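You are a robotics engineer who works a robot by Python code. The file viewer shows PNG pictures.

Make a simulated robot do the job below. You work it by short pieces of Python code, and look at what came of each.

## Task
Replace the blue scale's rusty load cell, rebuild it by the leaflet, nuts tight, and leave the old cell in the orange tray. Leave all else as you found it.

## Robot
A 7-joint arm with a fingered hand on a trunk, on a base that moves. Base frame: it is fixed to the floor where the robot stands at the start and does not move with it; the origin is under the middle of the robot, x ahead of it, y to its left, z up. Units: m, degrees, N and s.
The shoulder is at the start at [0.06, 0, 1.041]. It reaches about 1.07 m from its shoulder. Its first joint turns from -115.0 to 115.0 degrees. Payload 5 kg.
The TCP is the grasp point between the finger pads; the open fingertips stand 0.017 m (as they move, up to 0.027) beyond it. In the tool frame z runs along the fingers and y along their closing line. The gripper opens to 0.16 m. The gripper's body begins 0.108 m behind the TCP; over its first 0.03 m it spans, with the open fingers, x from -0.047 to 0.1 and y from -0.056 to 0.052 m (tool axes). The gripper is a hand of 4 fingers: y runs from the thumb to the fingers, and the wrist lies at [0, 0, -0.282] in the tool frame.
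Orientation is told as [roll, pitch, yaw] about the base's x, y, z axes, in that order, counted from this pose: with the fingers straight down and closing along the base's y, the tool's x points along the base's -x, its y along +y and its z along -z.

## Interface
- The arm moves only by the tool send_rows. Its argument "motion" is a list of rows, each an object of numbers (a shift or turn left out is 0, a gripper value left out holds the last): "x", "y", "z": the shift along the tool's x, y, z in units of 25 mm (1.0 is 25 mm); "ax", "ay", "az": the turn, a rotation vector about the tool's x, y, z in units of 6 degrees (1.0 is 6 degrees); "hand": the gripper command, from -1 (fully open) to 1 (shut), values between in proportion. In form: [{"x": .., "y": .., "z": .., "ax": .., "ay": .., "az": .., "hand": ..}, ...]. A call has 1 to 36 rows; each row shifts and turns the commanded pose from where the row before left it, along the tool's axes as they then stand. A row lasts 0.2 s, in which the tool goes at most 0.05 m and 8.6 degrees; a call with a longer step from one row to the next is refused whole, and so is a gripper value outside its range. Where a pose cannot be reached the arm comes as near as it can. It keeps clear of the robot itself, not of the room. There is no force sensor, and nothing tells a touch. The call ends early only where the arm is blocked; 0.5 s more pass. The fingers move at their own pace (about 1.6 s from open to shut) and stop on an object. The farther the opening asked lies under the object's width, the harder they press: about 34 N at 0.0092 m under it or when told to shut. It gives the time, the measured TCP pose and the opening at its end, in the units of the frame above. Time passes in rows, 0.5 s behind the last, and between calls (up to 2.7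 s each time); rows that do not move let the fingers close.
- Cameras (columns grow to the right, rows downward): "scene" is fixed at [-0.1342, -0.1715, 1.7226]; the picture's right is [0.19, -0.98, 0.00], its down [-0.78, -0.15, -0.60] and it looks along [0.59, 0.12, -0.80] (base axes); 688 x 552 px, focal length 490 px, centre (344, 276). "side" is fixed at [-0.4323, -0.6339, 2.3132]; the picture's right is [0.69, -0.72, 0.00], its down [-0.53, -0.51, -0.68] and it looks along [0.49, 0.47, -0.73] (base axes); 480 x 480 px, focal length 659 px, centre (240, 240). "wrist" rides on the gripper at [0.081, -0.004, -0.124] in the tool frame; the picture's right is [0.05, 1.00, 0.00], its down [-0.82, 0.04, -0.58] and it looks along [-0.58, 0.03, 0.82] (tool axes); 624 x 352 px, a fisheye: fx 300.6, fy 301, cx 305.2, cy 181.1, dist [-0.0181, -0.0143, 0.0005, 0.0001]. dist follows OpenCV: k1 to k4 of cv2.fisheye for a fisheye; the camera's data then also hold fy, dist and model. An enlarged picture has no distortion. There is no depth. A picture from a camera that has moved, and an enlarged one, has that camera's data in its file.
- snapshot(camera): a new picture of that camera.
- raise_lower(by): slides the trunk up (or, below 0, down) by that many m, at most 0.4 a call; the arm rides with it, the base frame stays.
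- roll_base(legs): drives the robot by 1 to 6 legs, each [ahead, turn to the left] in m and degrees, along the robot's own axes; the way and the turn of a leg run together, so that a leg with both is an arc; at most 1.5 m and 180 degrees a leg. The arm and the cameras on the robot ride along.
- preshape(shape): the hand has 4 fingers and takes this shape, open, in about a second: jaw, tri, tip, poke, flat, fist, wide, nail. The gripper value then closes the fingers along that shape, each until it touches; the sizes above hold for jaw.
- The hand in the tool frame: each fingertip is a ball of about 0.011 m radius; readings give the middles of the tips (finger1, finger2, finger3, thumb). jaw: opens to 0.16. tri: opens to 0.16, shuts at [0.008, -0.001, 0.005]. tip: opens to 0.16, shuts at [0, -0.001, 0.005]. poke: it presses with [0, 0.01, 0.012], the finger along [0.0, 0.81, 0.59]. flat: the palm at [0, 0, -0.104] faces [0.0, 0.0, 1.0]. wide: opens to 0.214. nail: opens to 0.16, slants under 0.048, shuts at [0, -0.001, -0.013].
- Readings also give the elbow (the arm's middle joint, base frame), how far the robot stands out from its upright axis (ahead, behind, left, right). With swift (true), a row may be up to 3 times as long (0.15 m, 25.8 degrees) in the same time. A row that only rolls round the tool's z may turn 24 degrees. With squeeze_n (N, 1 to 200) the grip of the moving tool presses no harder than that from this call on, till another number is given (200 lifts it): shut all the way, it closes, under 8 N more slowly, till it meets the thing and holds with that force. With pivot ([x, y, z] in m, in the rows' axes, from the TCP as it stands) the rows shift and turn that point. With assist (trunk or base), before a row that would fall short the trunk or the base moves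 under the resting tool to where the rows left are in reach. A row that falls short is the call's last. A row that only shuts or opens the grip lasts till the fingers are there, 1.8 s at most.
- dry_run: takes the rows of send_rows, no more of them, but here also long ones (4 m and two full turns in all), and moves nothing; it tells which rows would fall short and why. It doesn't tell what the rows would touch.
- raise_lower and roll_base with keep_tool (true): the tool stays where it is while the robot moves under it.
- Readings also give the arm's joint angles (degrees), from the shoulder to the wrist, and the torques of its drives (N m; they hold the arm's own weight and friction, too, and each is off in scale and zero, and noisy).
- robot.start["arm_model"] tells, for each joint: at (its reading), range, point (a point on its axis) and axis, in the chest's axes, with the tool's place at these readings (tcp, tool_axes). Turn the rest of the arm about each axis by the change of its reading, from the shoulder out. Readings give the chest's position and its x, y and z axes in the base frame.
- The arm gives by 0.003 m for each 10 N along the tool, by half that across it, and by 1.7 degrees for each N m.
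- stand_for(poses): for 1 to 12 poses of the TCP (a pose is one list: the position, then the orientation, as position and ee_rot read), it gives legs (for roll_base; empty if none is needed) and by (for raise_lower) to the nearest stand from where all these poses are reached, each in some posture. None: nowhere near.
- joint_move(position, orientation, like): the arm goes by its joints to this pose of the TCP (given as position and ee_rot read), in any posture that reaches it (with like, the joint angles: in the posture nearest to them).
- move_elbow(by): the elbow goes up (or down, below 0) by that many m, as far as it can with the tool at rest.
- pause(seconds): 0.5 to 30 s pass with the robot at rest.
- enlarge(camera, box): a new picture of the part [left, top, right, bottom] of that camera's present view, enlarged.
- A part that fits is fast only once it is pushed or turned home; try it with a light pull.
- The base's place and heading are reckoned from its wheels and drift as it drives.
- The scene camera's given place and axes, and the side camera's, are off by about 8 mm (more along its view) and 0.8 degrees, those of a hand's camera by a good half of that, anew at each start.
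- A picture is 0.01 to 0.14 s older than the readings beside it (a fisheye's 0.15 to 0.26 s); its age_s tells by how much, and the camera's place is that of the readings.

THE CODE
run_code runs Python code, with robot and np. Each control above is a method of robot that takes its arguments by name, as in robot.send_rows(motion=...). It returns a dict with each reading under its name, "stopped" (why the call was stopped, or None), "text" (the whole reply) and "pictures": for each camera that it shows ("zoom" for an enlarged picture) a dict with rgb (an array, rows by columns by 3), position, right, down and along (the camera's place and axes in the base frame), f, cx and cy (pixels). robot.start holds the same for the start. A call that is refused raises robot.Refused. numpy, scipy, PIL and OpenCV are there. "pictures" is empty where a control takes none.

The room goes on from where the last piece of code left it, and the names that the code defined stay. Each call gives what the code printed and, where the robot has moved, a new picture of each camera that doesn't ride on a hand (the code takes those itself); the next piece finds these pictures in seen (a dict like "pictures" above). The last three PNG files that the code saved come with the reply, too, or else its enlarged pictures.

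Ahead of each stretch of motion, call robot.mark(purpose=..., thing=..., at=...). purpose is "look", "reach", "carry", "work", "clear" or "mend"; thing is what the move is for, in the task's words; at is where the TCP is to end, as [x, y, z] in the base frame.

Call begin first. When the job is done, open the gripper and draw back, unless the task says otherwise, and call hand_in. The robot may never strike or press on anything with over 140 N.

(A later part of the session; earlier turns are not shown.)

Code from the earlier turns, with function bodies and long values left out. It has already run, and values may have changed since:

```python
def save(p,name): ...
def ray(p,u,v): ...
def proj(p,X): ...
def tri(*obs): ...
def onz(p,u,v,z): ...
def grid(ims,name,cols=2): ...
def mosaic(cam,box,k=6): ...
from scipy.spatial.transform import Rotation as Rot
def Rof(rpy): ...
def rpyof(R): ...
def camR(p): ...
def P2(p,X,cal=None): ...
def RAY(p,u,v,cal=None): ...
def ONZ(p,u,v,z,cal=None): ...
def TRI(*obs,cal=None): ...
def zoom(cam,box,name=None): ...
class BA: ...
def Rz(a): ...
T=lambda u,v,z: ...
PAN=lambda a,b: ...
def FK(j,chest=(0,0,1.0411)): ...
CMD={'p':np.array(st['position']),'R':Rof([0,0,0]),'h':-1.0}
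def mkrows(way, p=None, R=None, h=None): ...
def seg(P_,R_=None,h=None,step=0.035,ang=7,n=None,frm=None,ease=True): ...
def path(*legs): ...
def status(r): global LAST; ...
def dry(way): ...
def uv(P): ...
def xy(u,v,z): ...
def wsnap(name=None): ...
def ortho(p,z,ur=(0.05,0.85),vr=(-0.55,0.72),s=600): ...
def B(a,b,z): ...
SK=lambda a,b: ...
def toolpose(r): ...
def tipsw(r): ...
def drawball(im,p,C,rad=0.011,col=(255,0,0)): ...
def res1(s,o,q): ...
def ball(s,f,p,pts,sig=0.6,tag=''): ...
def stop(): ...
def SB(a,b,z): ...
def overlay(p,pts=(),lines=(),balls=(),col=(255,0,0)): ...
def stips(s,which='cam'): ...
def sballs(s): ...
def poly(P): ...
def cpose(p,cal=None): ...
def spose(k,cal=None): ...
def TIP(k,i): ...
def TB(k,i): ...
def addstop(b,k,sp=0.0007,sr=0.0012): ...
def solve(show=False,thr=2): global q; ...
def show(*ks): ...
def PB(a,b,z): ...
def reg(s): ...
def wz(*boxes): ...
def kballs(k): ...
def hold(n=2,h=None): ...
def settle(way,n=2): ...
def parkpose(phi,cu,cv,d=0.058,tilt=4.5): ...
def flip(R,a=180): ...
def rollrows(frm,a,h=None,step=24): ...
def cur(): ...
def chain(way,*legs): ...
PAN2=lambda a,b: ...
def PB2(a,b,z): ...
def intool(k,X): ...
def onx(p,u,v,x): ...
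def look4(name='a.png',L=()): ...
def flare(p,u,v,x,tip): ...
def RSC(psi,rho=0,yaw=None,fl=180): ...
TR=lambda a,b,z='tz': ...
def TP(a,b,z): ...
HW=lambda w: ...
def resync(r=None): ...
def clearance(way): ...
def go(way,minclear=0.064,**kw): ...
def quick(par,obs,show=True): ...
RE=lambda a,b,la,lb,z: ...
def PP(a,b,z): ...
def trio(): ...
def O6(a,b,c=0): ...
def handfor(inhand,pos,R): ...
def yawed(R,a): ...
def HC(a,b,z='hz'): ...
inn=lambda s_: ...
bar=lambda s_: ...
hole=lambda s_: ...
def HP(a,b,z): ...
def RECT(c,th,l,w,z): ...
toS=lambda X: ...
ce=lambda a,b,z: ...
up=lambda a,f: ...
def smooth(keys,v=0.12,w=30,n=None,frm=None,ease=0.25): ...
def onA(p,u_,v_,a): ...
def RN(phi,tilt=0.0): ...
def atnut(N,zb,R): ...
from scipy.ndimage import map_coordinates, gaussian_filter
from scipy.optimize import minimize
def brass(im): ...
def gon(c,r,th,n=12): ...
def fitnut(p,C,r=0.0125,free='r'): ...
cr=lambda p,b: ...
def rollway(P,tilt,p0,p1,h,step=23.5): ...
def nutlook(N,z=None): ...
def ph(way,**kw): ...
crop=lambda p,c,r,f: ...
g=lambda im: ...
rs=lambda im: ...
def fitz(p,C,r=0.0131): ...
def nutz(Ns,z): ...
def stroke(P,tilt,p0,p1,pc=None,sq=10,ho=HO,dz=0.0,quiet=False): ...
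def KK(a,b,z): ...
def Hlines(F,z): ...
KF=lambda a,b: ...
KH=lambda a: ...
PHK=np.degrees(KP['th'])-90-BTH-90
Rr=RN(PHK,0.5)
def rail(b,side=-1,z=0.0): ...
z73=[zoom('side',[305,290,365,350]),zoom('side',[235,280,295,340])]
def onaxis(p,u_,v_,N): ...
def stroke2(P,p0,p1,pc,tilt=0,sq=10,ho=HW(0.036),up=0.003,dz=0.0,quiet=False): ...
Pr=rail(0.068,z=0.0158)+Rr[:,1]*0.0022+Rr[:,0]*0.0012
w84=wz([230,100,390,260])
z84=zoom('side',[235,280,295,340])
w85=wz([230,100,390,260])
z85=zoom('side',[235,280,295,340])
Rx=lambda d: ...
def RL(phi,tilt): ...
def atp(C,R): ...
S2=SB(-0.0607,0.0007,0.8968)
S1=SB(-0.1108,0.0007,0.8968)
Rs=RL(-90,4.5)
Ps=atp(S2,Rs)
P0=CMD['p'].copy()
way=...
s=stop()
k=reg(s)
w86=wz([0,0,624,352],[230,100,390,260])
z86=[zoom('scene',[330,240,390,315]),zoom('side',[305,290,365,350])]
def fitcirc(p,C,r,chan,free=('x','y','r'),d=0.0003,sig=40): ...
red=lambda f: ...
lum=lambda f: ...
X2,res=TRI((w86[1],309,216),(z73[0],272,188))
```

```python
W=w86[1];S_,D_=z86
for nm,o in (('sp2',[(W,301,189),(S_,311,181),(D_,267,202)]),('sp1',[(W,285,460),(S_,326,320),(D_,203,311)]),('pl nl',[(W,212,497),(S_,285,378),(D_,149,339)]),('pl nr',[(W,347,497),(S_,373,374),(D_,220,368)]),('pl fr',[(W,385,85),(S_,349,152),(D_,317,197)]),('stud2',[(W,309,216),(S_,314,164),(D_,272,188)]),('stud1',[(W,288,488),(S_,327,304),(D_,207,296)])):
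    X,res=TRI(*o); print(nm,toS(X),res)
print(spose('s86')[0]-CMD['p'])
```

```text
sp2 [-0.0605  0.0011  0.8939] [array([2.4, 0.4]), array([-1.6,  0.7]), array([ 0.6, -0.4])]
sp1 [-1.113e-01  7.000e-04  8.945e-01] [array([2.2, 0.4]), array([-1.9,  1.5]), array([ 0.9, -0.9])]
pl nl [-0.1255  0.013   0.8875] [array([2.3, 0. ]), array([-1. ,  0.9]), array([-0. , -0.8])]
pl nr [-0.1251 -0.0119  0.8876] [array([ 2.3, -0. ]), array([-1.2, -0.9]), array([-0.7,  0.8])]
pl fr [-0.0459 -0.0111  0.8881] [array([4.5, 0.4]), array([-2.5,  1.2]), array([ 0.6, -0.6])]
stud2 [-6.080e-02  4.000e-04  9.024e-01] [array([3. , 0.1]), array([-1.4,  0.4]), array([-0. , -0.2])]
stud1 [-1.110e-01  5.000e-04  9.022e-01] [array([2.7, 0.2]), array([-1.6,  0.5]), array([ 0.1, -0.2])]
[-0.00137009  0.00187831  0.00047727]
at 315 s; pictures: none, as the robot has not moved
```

```python
S2=SB(-0.0596,0.0001,0.8950); Ps=atp(S2,Rs)
go([(Ps+[0,0,z],Rs,HW(0.033)) for z in (0.007,0.003,0.0,0.0)]+[(Ps,Rs,1.0)]*2,squeeze_n=8)
s=stop();k=reg(s); w87=wz([230,100,390,260]); z87=zoom('scene',[330,240,390,315])
robot.mark(purpose='carry',thing='far red spacer',at=rail(-0.066,z=0.012).tolist())
go([(Ps+[0,0,z],Rs,1.0) for z in (0.002,0.006,0.012,0.018,0.018)])
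s=stop();k=reg(s); w88=wz([230,100,390,260]); z88=zoom('scene',[330,240,390,315])
grid([w87[0]['rgb'],w88[0]['rgb'],z87['rgb'],z88['rgb']],'a.png')
```

```text
t 317.4 pos [0.4973, -0.0873, 0.9009] rot [3.6, 4.5, -166.2] err mm [-0.1  1.3  0.9] deg [-0.2 -0.1 -0.1] w 0.0205 stopped None
   j [41.6, 10.8, 33.6, 123.2, -24.2, 49.9, 62.4] tq [-0.38, -11.42, 2.32, -9.58, -0.26, -0.05, -0.31] elbow [0.1515, -0.0502, 1.4128] chest 1.0407
stop 87 read-cmd [-0.1  1.3  0.9] [-0.23 -0.07 -0.15] cam-cmd [-1.1  1.7  0.8] [-0.17 -0.05 -0.1 ] tips [[0.03, 0.1155, -0.008], [-0.0001, 0.019, 0.0062], [-0.03, 0.1158, -0.0082], [-0.0005, -0.0219, 0.0039]]
t 318.8 pos [0.4962, -0.0885, 0.9172] rot [3.6, 4.5, -166.2] err mm [-1.2  0.1 -0.8] deg [-0.2 -0.1 -0.1] w 0.017 stopped None
   j [42.1, 9.0, 33.7, 122.1, -23.2, 52.8, 59.8] tq [-0.25, -10.77, 1.84, -10.5, -0.31, -0.13, -0.32] elbow [0.1417, -0.0444, 1.4196] chest 1.0407
stop 88 read-cmd [-1.2  0.1 -0.8] [-0.23 -0.07 -0.15] cam-cmd [-1.4  0.4 -0.2] [-0.3   0.08 -0.04] tips [[0.0298, 0.1058, -0.0005], [-0.0005, 0.0175, 0.0065], [-0.0307, 0.1064, -0.0009], [-0.0002, -0.0197, 0.0039]]
at 319 s; pictures: scene, side, a.png
```

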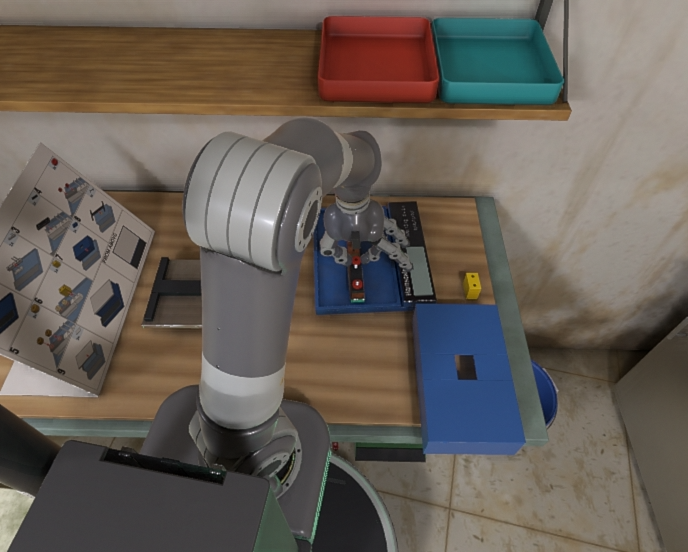

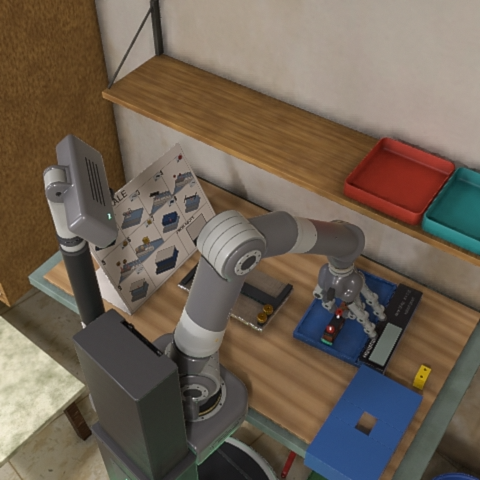

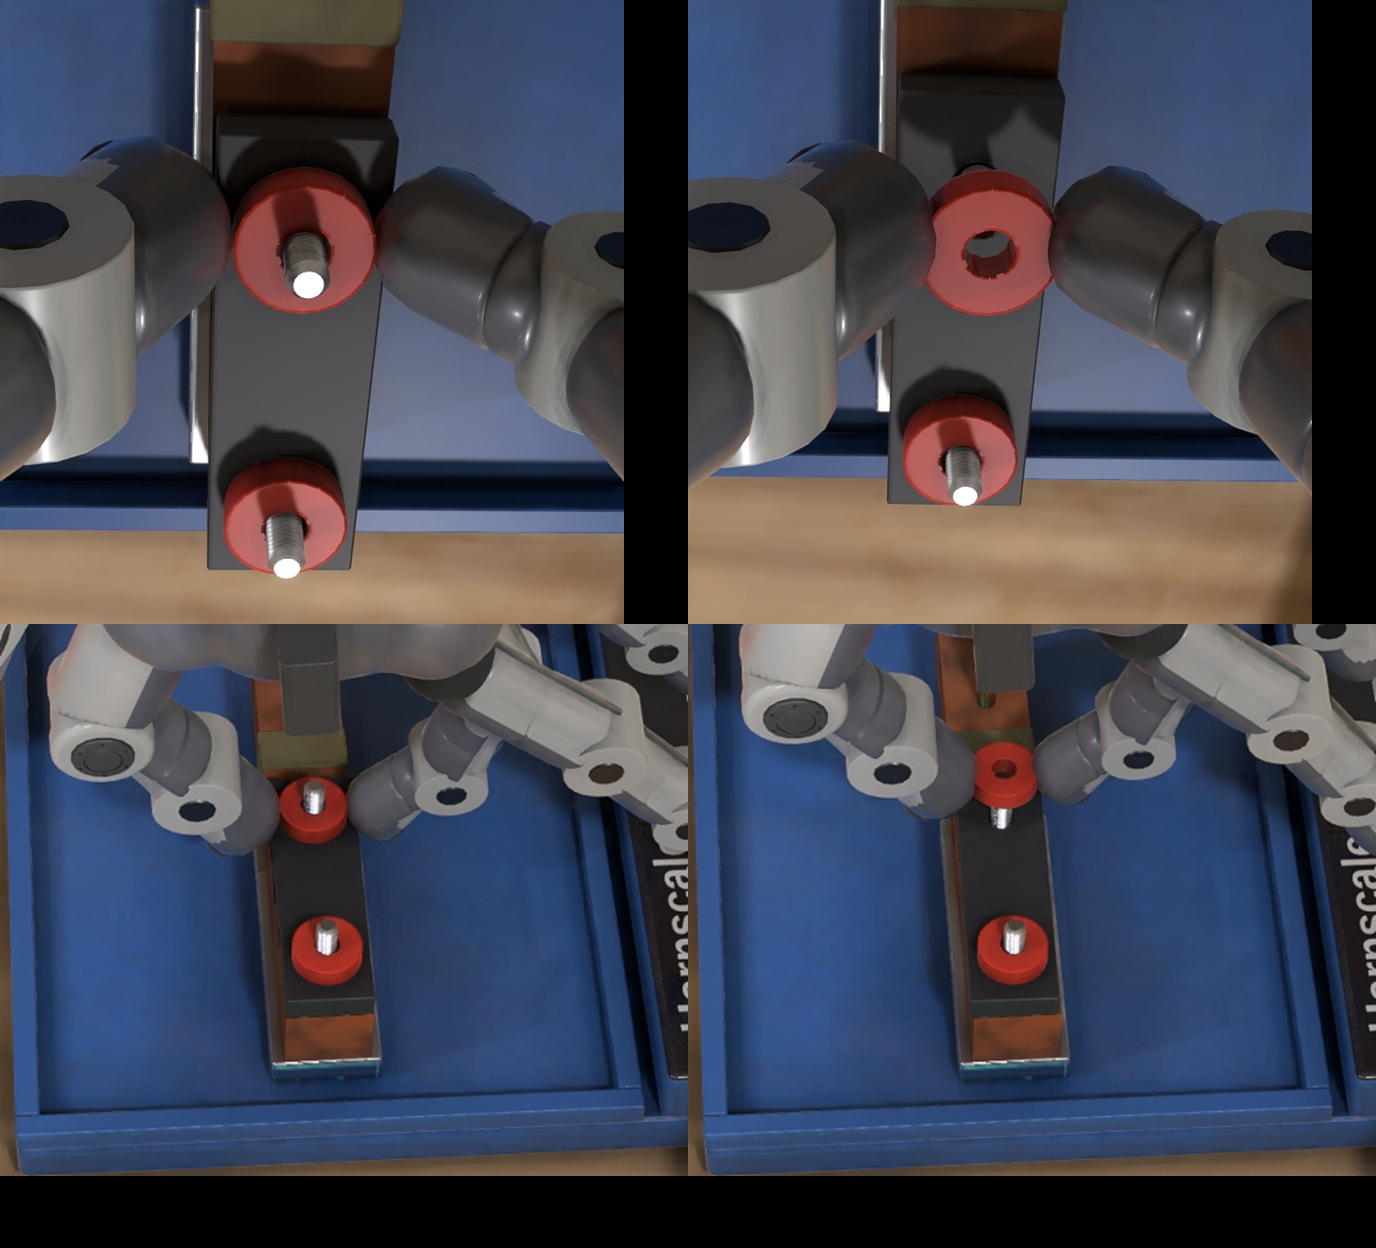

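```python
Rrs=RL(PHK,4.5)
Pr=atp(rail(-0.066,z=0.0085),Rrs)+Rrs[:,1]*0.0018
P0=CMD['p'].copy()
way=smooth([(xy(0.462,-0.13,0.928),Rs,1.0),(xy(0.468,-0.04,0.926),Rrs,1.0),(Pr+xy(-0.004,-0.002,0.018),Rrs,1.0),(Pr+[0,0,0.005],Rrs,1.0)],v=0.14,w=42)
print(len(way),clearance(way))
go(way+[(Pr+[0,0,z],Rrs,1.0) for z in (0.002,0,0)])
SP2_PARK=dict(P=Pr.copy(),R=Rrs.copy())
s=stop();k=reg(s); w89=wz([230,100,390,260]); z89=zoom('side',[250,262,310,322])
grid([w89[0]['rgb'],z89['rgb']],'a.png')
```

```text
9 0.07347169337014935
t 321.4 pos [0.4826, 0.0771, 0.8945] rot [3.0, 4.5, -169.9] err mm [-0.6 -0.1  0.4] deg [ 0.1  0.  -0.2] w 0.0162 stopped None
   j [27.8, 11.4, 43.4, 125.2, -29.7, 50.5, 93.1] tq [0.18, -10.09, 2.87, -9.89, -0.24, -0.05, -0.38] elbow [0.1671, -0.0231, 1.4129] chest 1.0411
stop 89 read-cmd [-0.6 -0.1  0.4] [ 0.07  0.01 -0.24] cam-cmd [0.4 1.  0.1] [-0.01  0.01 -0.14] tips [[0.03, 0.1073, -0.002], [-0.0005, 0.0175, 0.0065], [-0.0307, 0.1064, -0.0009], [-0.0002, -0.0197, 0.0039]]
at 321 s; pictures: scene, side, a.png
```

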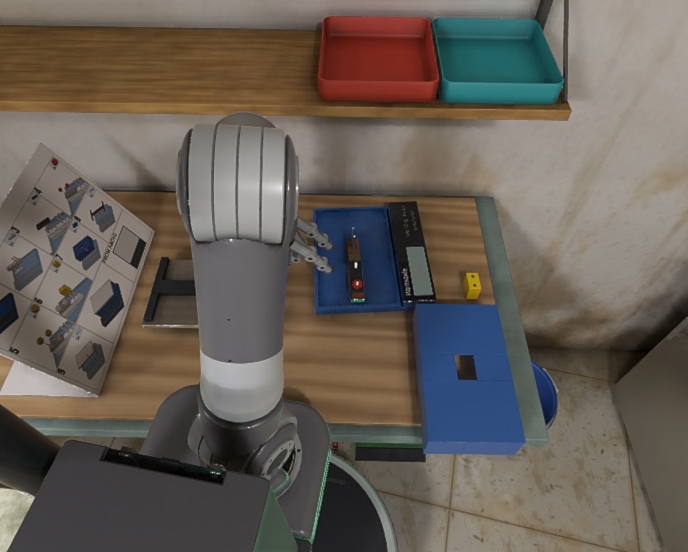

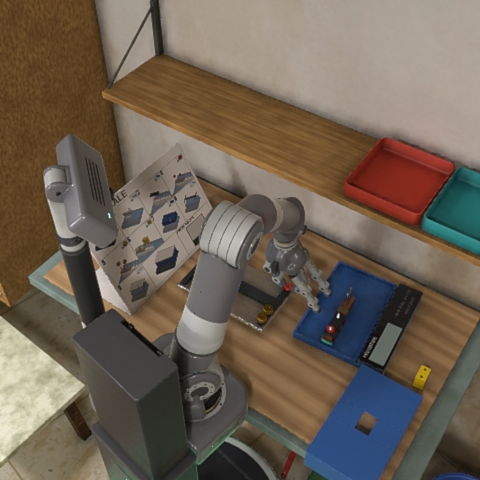

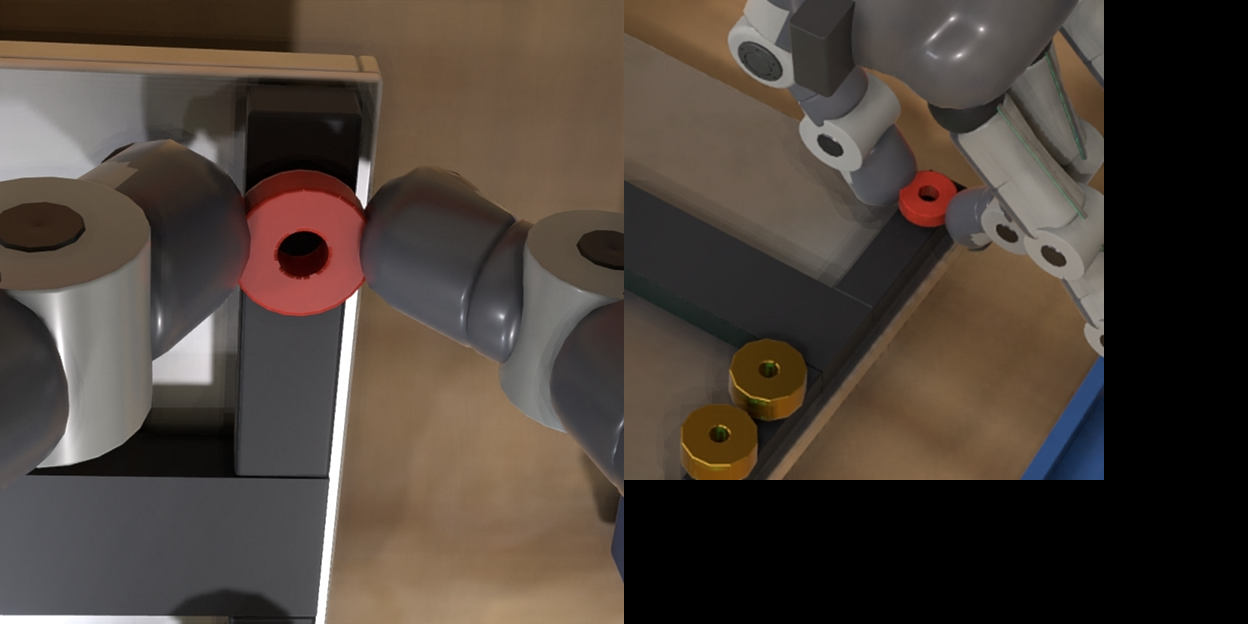

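```python
robot.mark(purpose='clear',thing='far red spacer',at=(Pr+[0,0,0.025]).tolist())
go([(Pr,Rrs,HW(0.034))],quiet=True)
s=stop();k=reg(s); w90=wz([230,100,390,260])
Rs1=RL(-90,1.5); S1=SB(-0.1105,-0.0002,0.8950); Ps1=atp(S1,Rs1)
way=smooth([(Pr+xy(-0.003,0,0.022),Rrs,None),(xy(0.452,-0.06,0.93),RL(-92,3),None),(Ps1+xy(0.002,0.006,0.027),Rs1,None),(Ps1+[0,0,0.006],Rs1,HW(0.033))],v=0.16,w=42)
print(len(way),clearance(way))
robot.mark(purpose='reach',thing='near red spacer',at=Ps1.tolist())
go(way+[(Ps1+[0,0,z],Rs1,HW(0.033)) for z in (0.002,0,0)])
s=stop();k=reg(s); w91=wz([230,100,390,260])
grid([w90[0]['rgb'],overlay(w91[0],balls=kballs(k)),w87[0]['rgb']],'a.png',3)
```

```text
stop 90 read-cmd [-0.6  0.   0.5] [-0.03 -0.01 -0.25] cam-cmd [0.4 1.  0.2] [-0.02 -0.01 -0.15] tips [[0.0299, 0.1238, -0.0134], [0.0001, 0.028, 0.0066], [-0.03, 0.1247, -0.0153], [-0.0005, -0.0285, 0.0039]]
10 0.0693904870837907
t 325.5 pos [0.4473, -0.1005, 0.9007] rot [3.2, 1.5, -166.3] err mm [-1.1  0.6  0.7] deg [-0.1 -0.  -0.2] w 0.0337 stopped None
   j [42.7, 5.9, 31.0, 128.2, -21.2, 51.6, 56.2] tq [-0.38, -10.36, 1.54, -9.57, -0.22, -0.15, -0.3] elbow [0.1301, -0.0352, 1.4198] chest 1.0411
stop 91 read-cmd [-1.1  0.6  0.7] [-0.08 -0.02 -0.22] cam-cmd [-0.   1.7  0.7] [-0.1   0.02 -0.03] tips [[0.0301, 0.1217, -0.0114], [0.0001, 0.028, 0.0066], [-0.0306, 0.1242, -0.0137], [-0.0005, -0.0285, 0.0039]]
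at 326 s; pictures: scene, side, a.png
```

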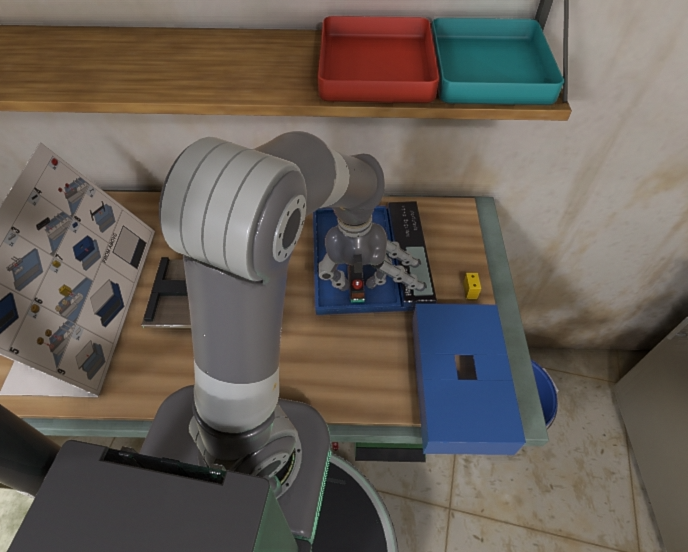

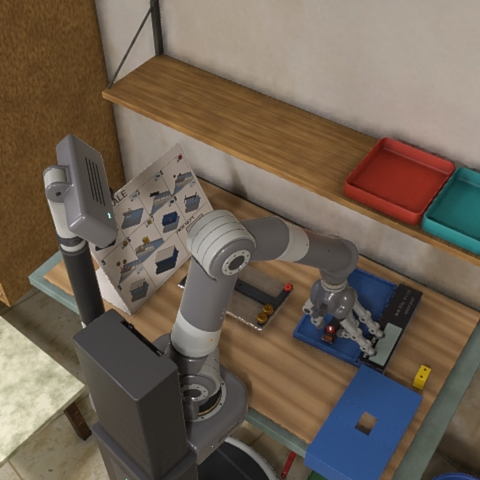

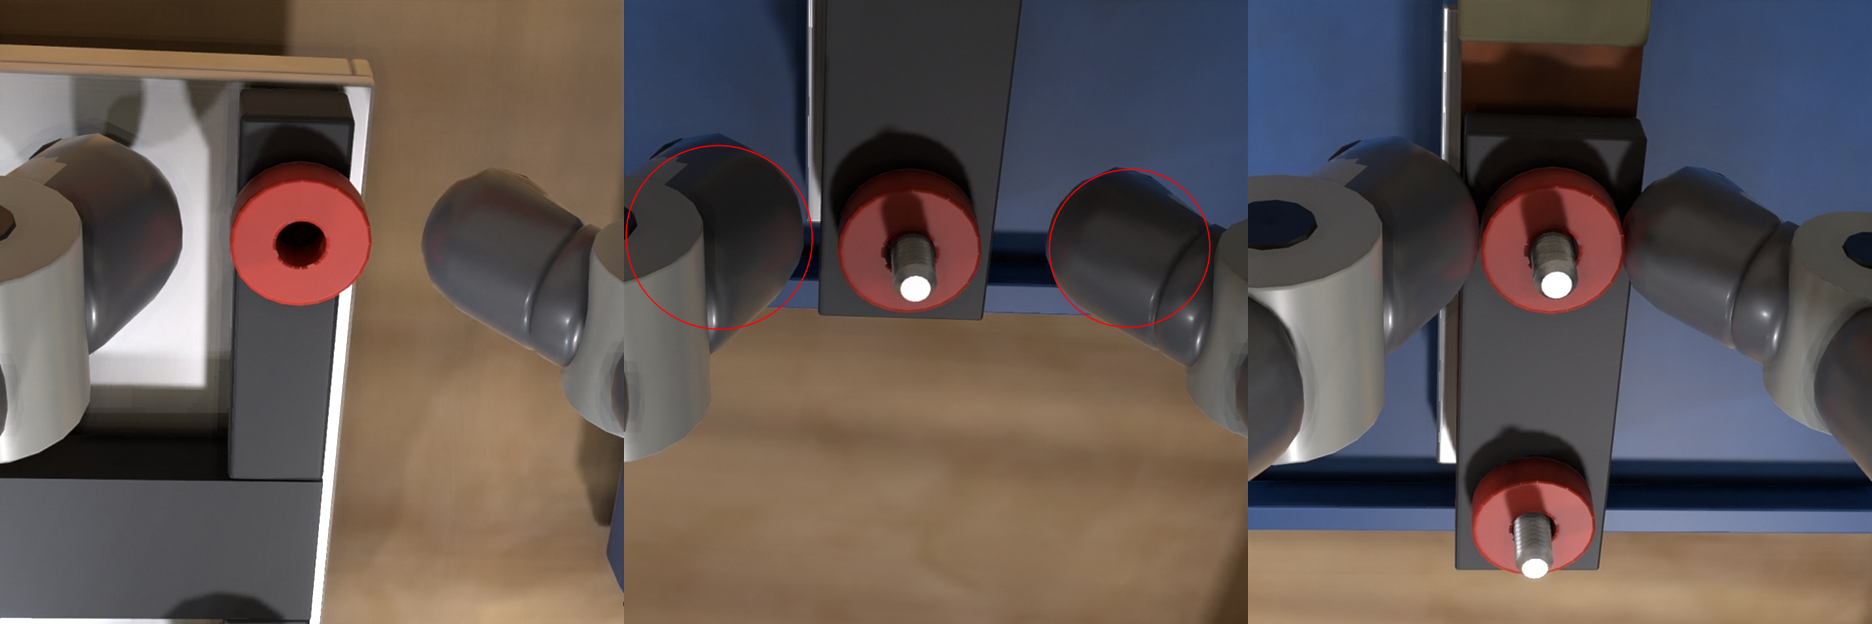

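```python
Ps1=Ps1-Rs1[:,1]*0.0021-[0,0,0.0003]
go([(Ps1,Rs1,HW(0.033))]+[(Ps1,Rs1,1.0)]*4,squeeze_n=8)
s=stop();k=reg(s); w92=wz([230,100,390,260])
Rrs1=RL(PHK,1.5); Pr=atp(rail(-0.036,z=0.0070),Rrs1)+Rrs1[:,1]*0.0012
robot.mark(purpose='carry',thing='near red spacer',at=Pr.tolist())
go([(Ps1+[0,0,z],Rs1,1.0) for z in (0.002,0.006,0.012,0.018)])
s=stop();k=reg(s); w93=wz([230,100,390,260])
grid([w92[0]['rgb'],w93[0]['rgb']],'a.png')
```

```text
t 327.8 pos [0.4482, -0.0998, 0.8994] rot [3.2, 1.6, -166.2] err mm [ 0.3 -0.7 -0.2] deg [-0.1 -0.1 -0.1] w 0.0216 stopped None
   j [42.6, 6.0, 31.1, 128.3, -21.2, 51.3, 56.4] tq [-0.53, -9.99, 1.63, -9.6, -0.22, 0.01, -0.33] elbow [0.1301, -0.0352, 1.4198] chest 1.0411
stop 92 read-cmd [ 0.3 -0.7 -0.2] [-0.05 -0.12 -0.12] cam-cmd [ 0.9 -1.  -0.7] [-0.15 -0.05 -0.07] tips [[0.0297, 0.1014, 0.0023], [-0.0008, 0.0198, 0.0059], [-0.0302, 0.1002, 0.0019], [-0.0001, -0.0231, 0.0037]]
t 329.1 pos [0.4481, -0.0982, 0.9177] rot [3.2, 1.5, -166.2] err mm [0.2 0.9 0.1] deg [-0.1 -0.  -0.1] w 0.0211 stopped None
   j [42.8, 3.9, 31.0, 127.2, -20.3, 54.6, 53.7] tq [-0.53, -9.88, 1.21, -9.72, -0.35, 0.33, -0.37] elbow [0.1169, -0.0254, 1.4252] chest 1.041
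stop 93 read-cmd [0.2 0.9 0.1] [-0.08 -0.02 -0.12] cam-cmd [ 1.2  0.4 -0.4] [-0.01  0.02 -0.1 ] tips [[0.0303, 0.096, 0.0049], [-0.0008, 0.0198, 0.0059], [-0.0302, 0.1003, 0.0025], [-0.0001, -0.0231, 0.0037]]
at 329 s; pictures: scene, side, a.png
```

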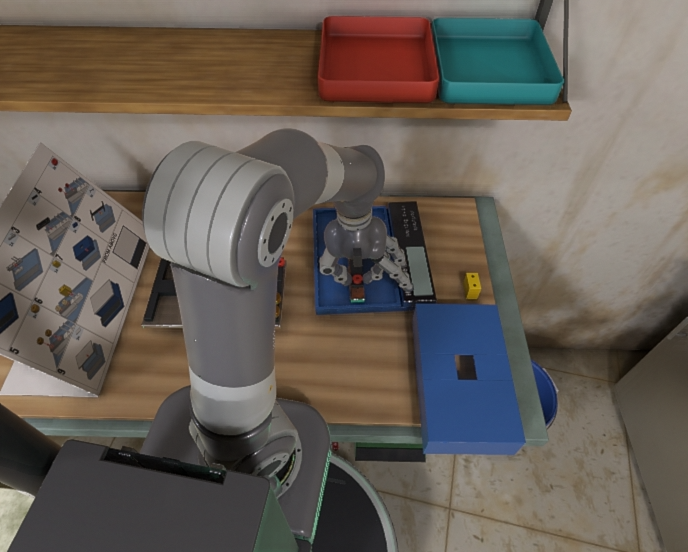

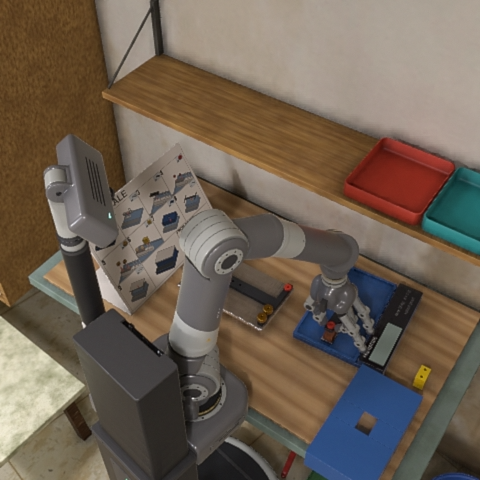

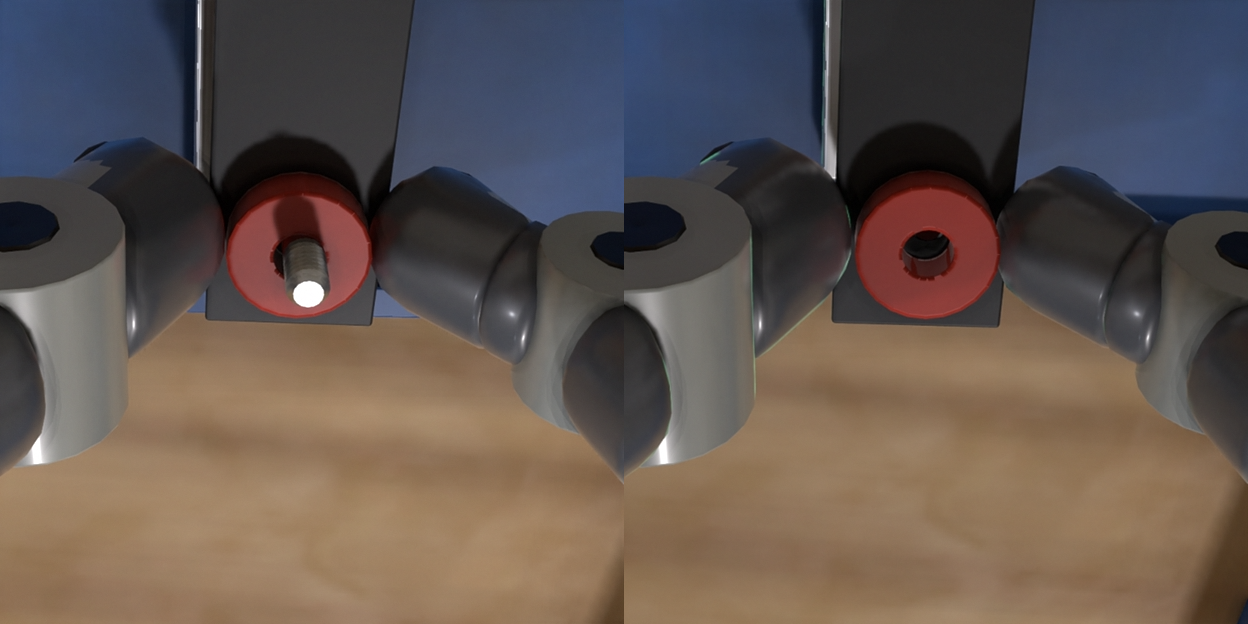

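```python
w93w=wz([0,0,624,352],[220,0,400,180])
z93=[zoom('scene',[325,235,395,315]),zoom('side',[300,285,370,355])]
grid([p['rgb'] for p in w93w+z93],'a.png')
```

```text
at 329 s; pictures: a.png
```

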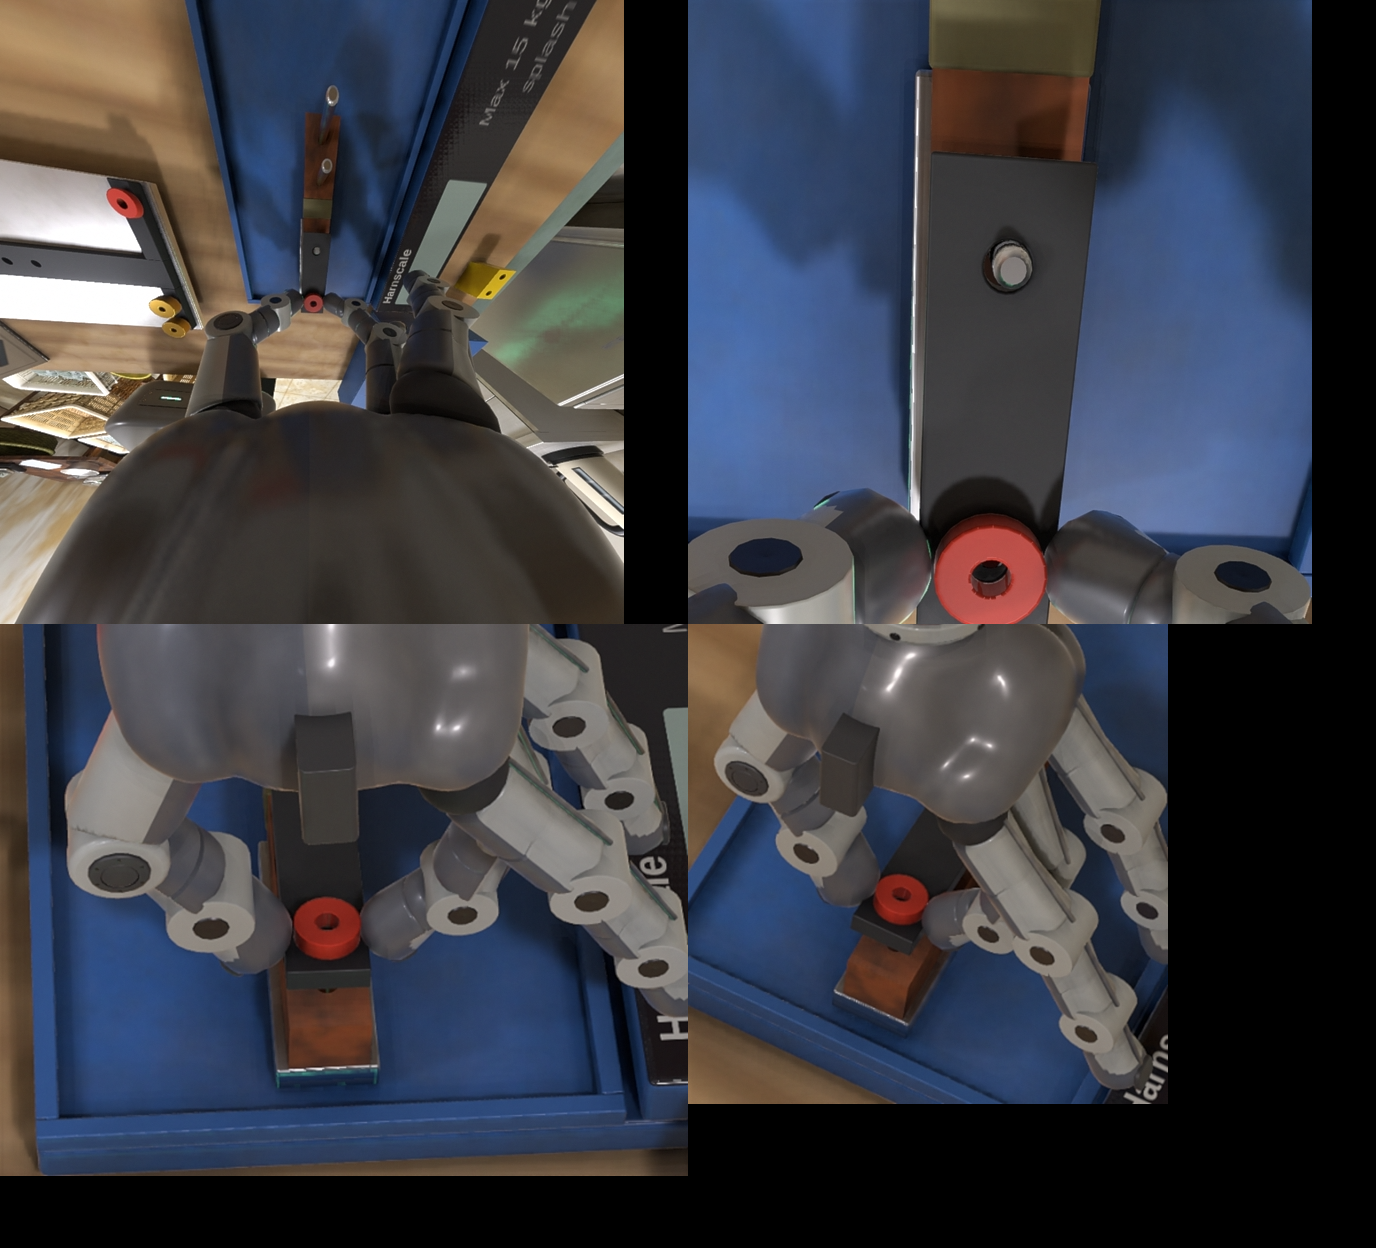

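```python
for z in (0.895,0.898,0.901,0.904):
    print(z,np.linalg.norm(ONZ(w93w[1],245,152,z)-ONZ(w93w[1],408,163,z)),toS(ONZ(w93w[1],320,266,z)))
robot.mark(purpose='mend',thing='clamp plate',at=Ps1.tolist())
go([(Ps1+[0,0,z],Rs1,1.0) for z in (0.015,0.012,0.009,0.006,0.003,0.001,0.0005)])
s=stop();k=reg(s); w94=wz([230,100,390,260],[220,0,400,180]); z94=zoom('scene',[325,235,395,315])
grid([p['rgb'] for p in w94+[z94]],'a.png',2)
```

```text
0.895 0.025237436717544567 [-6.22e-02  8.00e-04  8.95e-01]
0.898 0.02473312500741743 [-0.0617  0.0011  0.898 ]
0.901 0.024228813297290305 [-0.0611  0.0013  0.901 ]
0.904 0.02372450158716322 [-0.0605  0.0016  0.904 ]
t 330.5 pos [0.4483, -0.0976, 0.9007] rot [3.2, 1.5, -166.2] err mm [0.4 1.5 0.6] deg [-0.1 -0.  -0.1] w 0.0211 stopped None
   j [42.2, 5.7, 30.7, 128.4, -21.0, 51.6, 56.2] tq [-1.31, -9.12, 2.42, -9.27, 0.0, 0.08, -0.31] elbow [0.1261, -0.0349, 1.4249] chest 1.0411
stop 94 read-cmd [0.4 1.5 0.6] [-0.08 -0.02 -0.12] cam-cmd [-0.4 -0.5  1.7] [-0.06  0.03 -0.09] tips [[0.0303, 0.096, 0.0049], [-0.0008, 0.0198, 0.0059], [-0.0302, 0.1003, 0.0025], [-0.0001, -0.0231, 0.0037]]
at 331 s; pictures: scene, side, a.png
```

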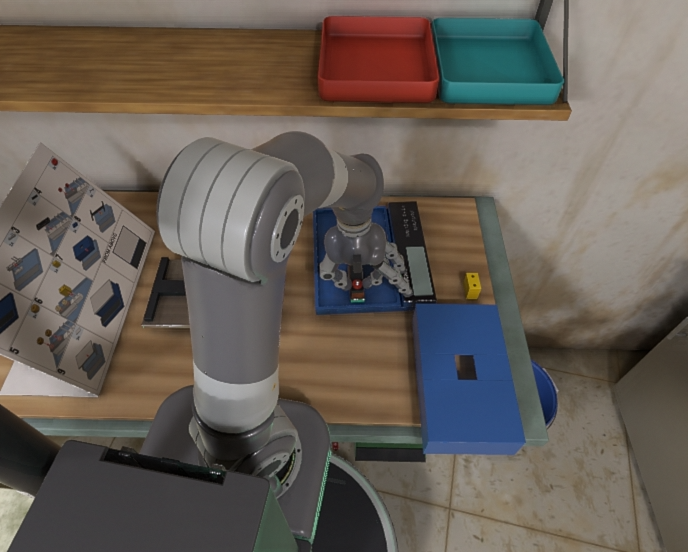

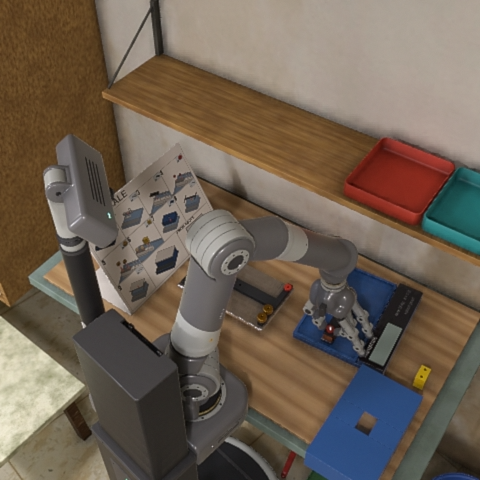

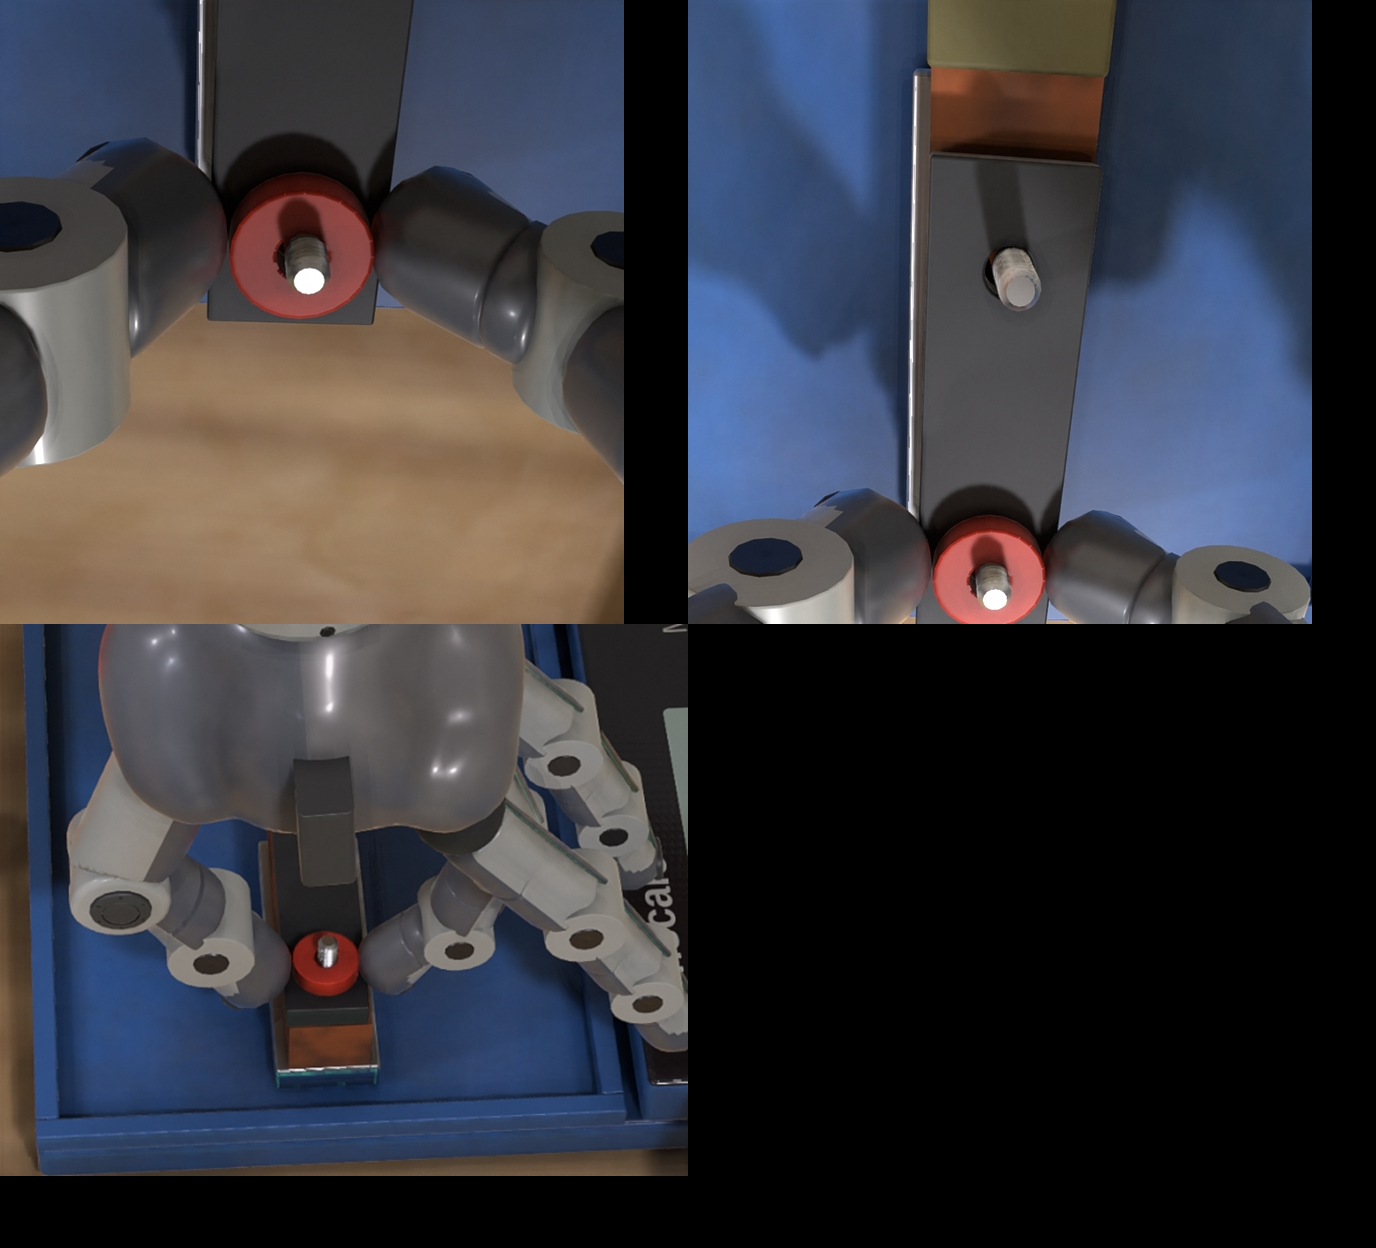

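```python
go([(CMD['p'].copy(),Rs1,HW(0.031))],quiet=True)
Ps1=Ps1+[0,0,0.0018]
robot.mark(purpose='reach',thing='near red spacer',at=Ps1.tolist())
go([(Ps1,Rs1,HW(0.031))]+[(Ps1,Rs1,1.0)]*4,squeeze_n=8)
s=stop();k=reg(s); w95=wz([230,100,390,260])
robot.mark(purpose='carry',thing='near red spacer',at=Pr.tolist())
go([(Ps1+[0,0,z],Rs1,1.0) for z in (0.002,0.006,0.012,0.017)])
s=stop();k=reg(s); w96=wz([230,100,390,260])
grid([w95[0]['rgb'],w96[0]['rgb']],'a.png')
```

```text
t 333.7 pos [0.4477, -0.0994, 0.901] rot [3.3, 1.5, -166.2] err mm [-0.2 -0.3 -0.4] deg [-0.2 -0.  -0.1] w 0.0204 stopped None
   j [42.2, 5.6, 30.7, 128.3, -21.0, 51.7, 56.2] tq [-1.09, -9.36, 2.18, -8.93, 0.02, 0.23, -0.3] elbow [0.1262, -0.0304, 1.424] chest 1.0411
stop 95 read-cmd [-0.2 -0.3 -0.4] [-0.18 -0.05 -0.12] cam-cmd [-0.1  0.8  0.2] [-0.16  0.11 -0.03] tips [[0.0296, 0.1097, -0.0028], [-0.0002, 0.0196, 0.0055], [-0.0297, 0.1085, -0.0018], [-0.0003, -0.022, 0.0034]]
t 335.0 pos [0.446, -0.0984, 0.9171] rot [3.2, 1.4, -166.2] err mm [-1.9  0.7 -1.3] deg [-0.1  0.1 -0.1] w 0.0168 stopped None
   j [42.4, 3.7, 30.6, 127.4, -20.2, 54.7, 53.6] tq [-0.33, -9.05, 1.16, -10.45, -0.34, 0.05, -0.34] elbow [0.1173, -0.0251, 1.4271] chest 1.0411
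stop 96 read-cmd [-1.9  0.7 -1.3] [-0.1   0.07 -0.12] cam-cmd [ 0.2  1.4 -0.2] [-0.11  0.08  0.  ] tips [[0.0296, 0.1062, -0.0003], [0.0005, 0.0179, 0.006], [-0.0298, 0.102, 0.0014], [-0.0004, -0.0206, 0.0047]]
at 335 s; pictures: scene, side, a.png
```

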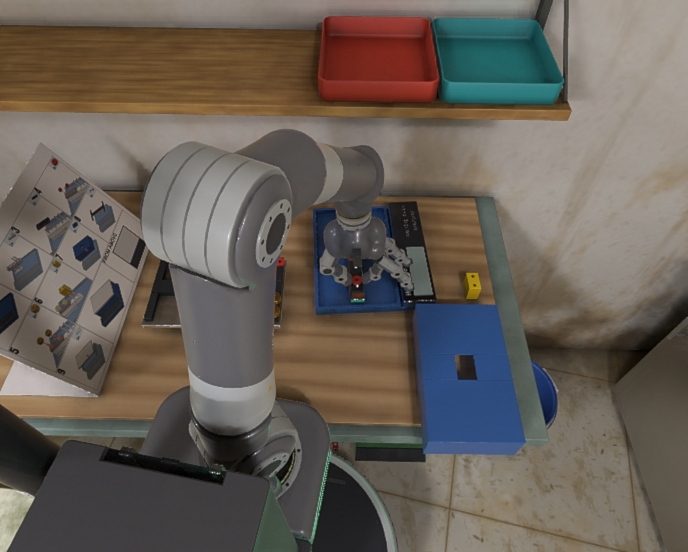

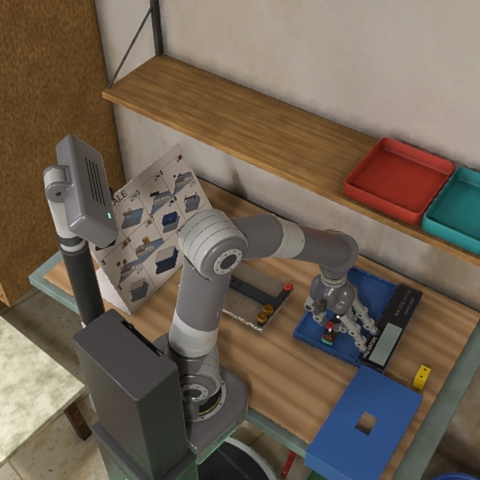

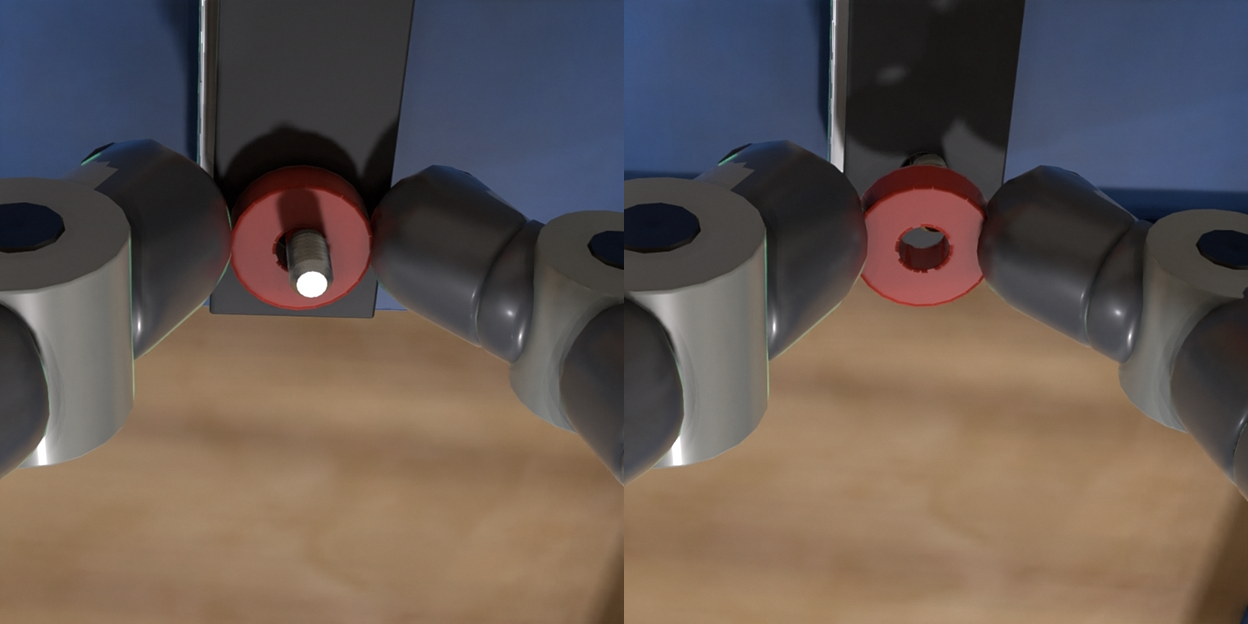

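```python
Pr=atp(rail(-0.036,z=0.0075),Rrs1)+Rrs1[:,1]*0.0008
way=smooth([(xy(0.436,-0.13,0.926),Rs1,1.0),(xy(0.452,-0.04,0.925),Rrs1,1.0),(Pr+xy(0,-0.002,0.018),Rrs1,1.0),(Pr+[0,0,0.005],Rrs1,1.0)],v=0.14,w=42)
print(len(way),clearance(way))
go(way+[(Pr+[0,0,z],Rrs1,1.0) for z in (0.002,0,0)])
SP1_PARK=dict(P=Pr.copy(),R=Rrs1.copy())
s=stop();k=reg(s); w97=wz([230,100,390,260])
robot.mark(purpose='clear',thing='near red spacer',at=(Pr+[0,0,0.025]).tolist())
go([(Pr,Rrs1,HW(0.036))],quiet=True)
s=stop();k=reg(s); w98=wz([230,100,390,260])
Rpl=RL(-90,1.5); PL=SB(-0.0852,0.0008,0.8895); Ppl=atp(PL,Rpl)
way=smooth([(Pr+xy(0,0,0.022),Rrs1,None),(xy(0.455,-0.06,0.93),RL(-92,1.5),None),(Ppl+xy(0,0.006,0.031),Rpl,None),(Ppl+[0,0,0.006],Rpl,HW(0.038))],v=0.16,w=42)
print(len(way),clearance(way))
robot.mark(purpose='reach',thing='clamp plate',at=Ppl.tolist())
go(way+[(Ppl+[0,0,z],Rpl,HW(0.038)) for z in (0.002,0,0)])
s=stop();k=reg(s); w99=wz([230,100,390,260],[190,20,430,300])
grid([w97[0]['rgb'],w98[0]['rgb'],overlay(w99[0],balls=kballs(k)),w99[1]['rgb']],'a.png',2)
```

```text
9 0.08092532416143075
t 337.9 pos [0.4527, 0.0733, 0.8986] rot [3.6, 1.3, -169.8] err mm [-1.1  0.5  5.5] deg [-0.6  0.1 -0.2] w 0.0001 stopped None
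   j [30.0, 8.6, 45.5, 127.3, -27.8, 54.1, 89.8] tq [-2.16, -3.5, 3.39, -4.83, 0.89, -0.31, -0.34] elbow [0.1491, -0.0184, 1.4201] chest 1.0403
stop 97 read-cmd [-1.1  0.5  5.5] [-0.6   0.09 -0.16] cam-cmd [-1.6  0.   5.3] [-0.42  0.09  0.08] tips [[0.0301, 0.1032, 0.001], [-0.0002, 0.0067, 0.005], [-0.0302, 0.106, -0.0002], [-0.0004, -0.0114, 0.0046]]
stop 98 read-cmd [-1.2  1.6 -1.1] [-0.21  0.17 -0.05] cam-cmd [-1.3  2.  -0.4] [-0.1   0.15  0.01] tips [[0.0298, 0.1237, -0.0142], [0.0, 0.0295, 0.0066], [-0.0289, 0.1239, -0.016], [0.0008, -0.0303, 0.004]]
9 0.07899555673755987
t 341.7 pos [0.4726, -0.0926, 0.8938] rot [3.2, 1.5, -166.3] err mm [-0.1  1.5 -0.7] deg [-0.1 -0.  -0.2] w 0.0358 stopped None
   j [41.9, 10.1, 33.1, 125.0, -25.1, 51.9, 61.4] tq [-0.72, -11.41, 2.24, -9.66, -0.36, -0.14, -0.29] elbow [0.1495, -0.0499, 1.4185] chest 1.0414
stop 99 read-cmd [-0.1  1.5 -0.7] [-0.08 -0.02 -0.22] cam-cmd [0.1 3.  0.1] [-0.21  0.05 -0.15] tips [[0.0298, 0.1237, -0.0142], [-0.0001, 0.0289, 0.0059], [-0.0289, 0.1239, -0.016], [0.0008, -0.0303, 0.004]]
at 342 s; pictures: scene, side, a.png
```

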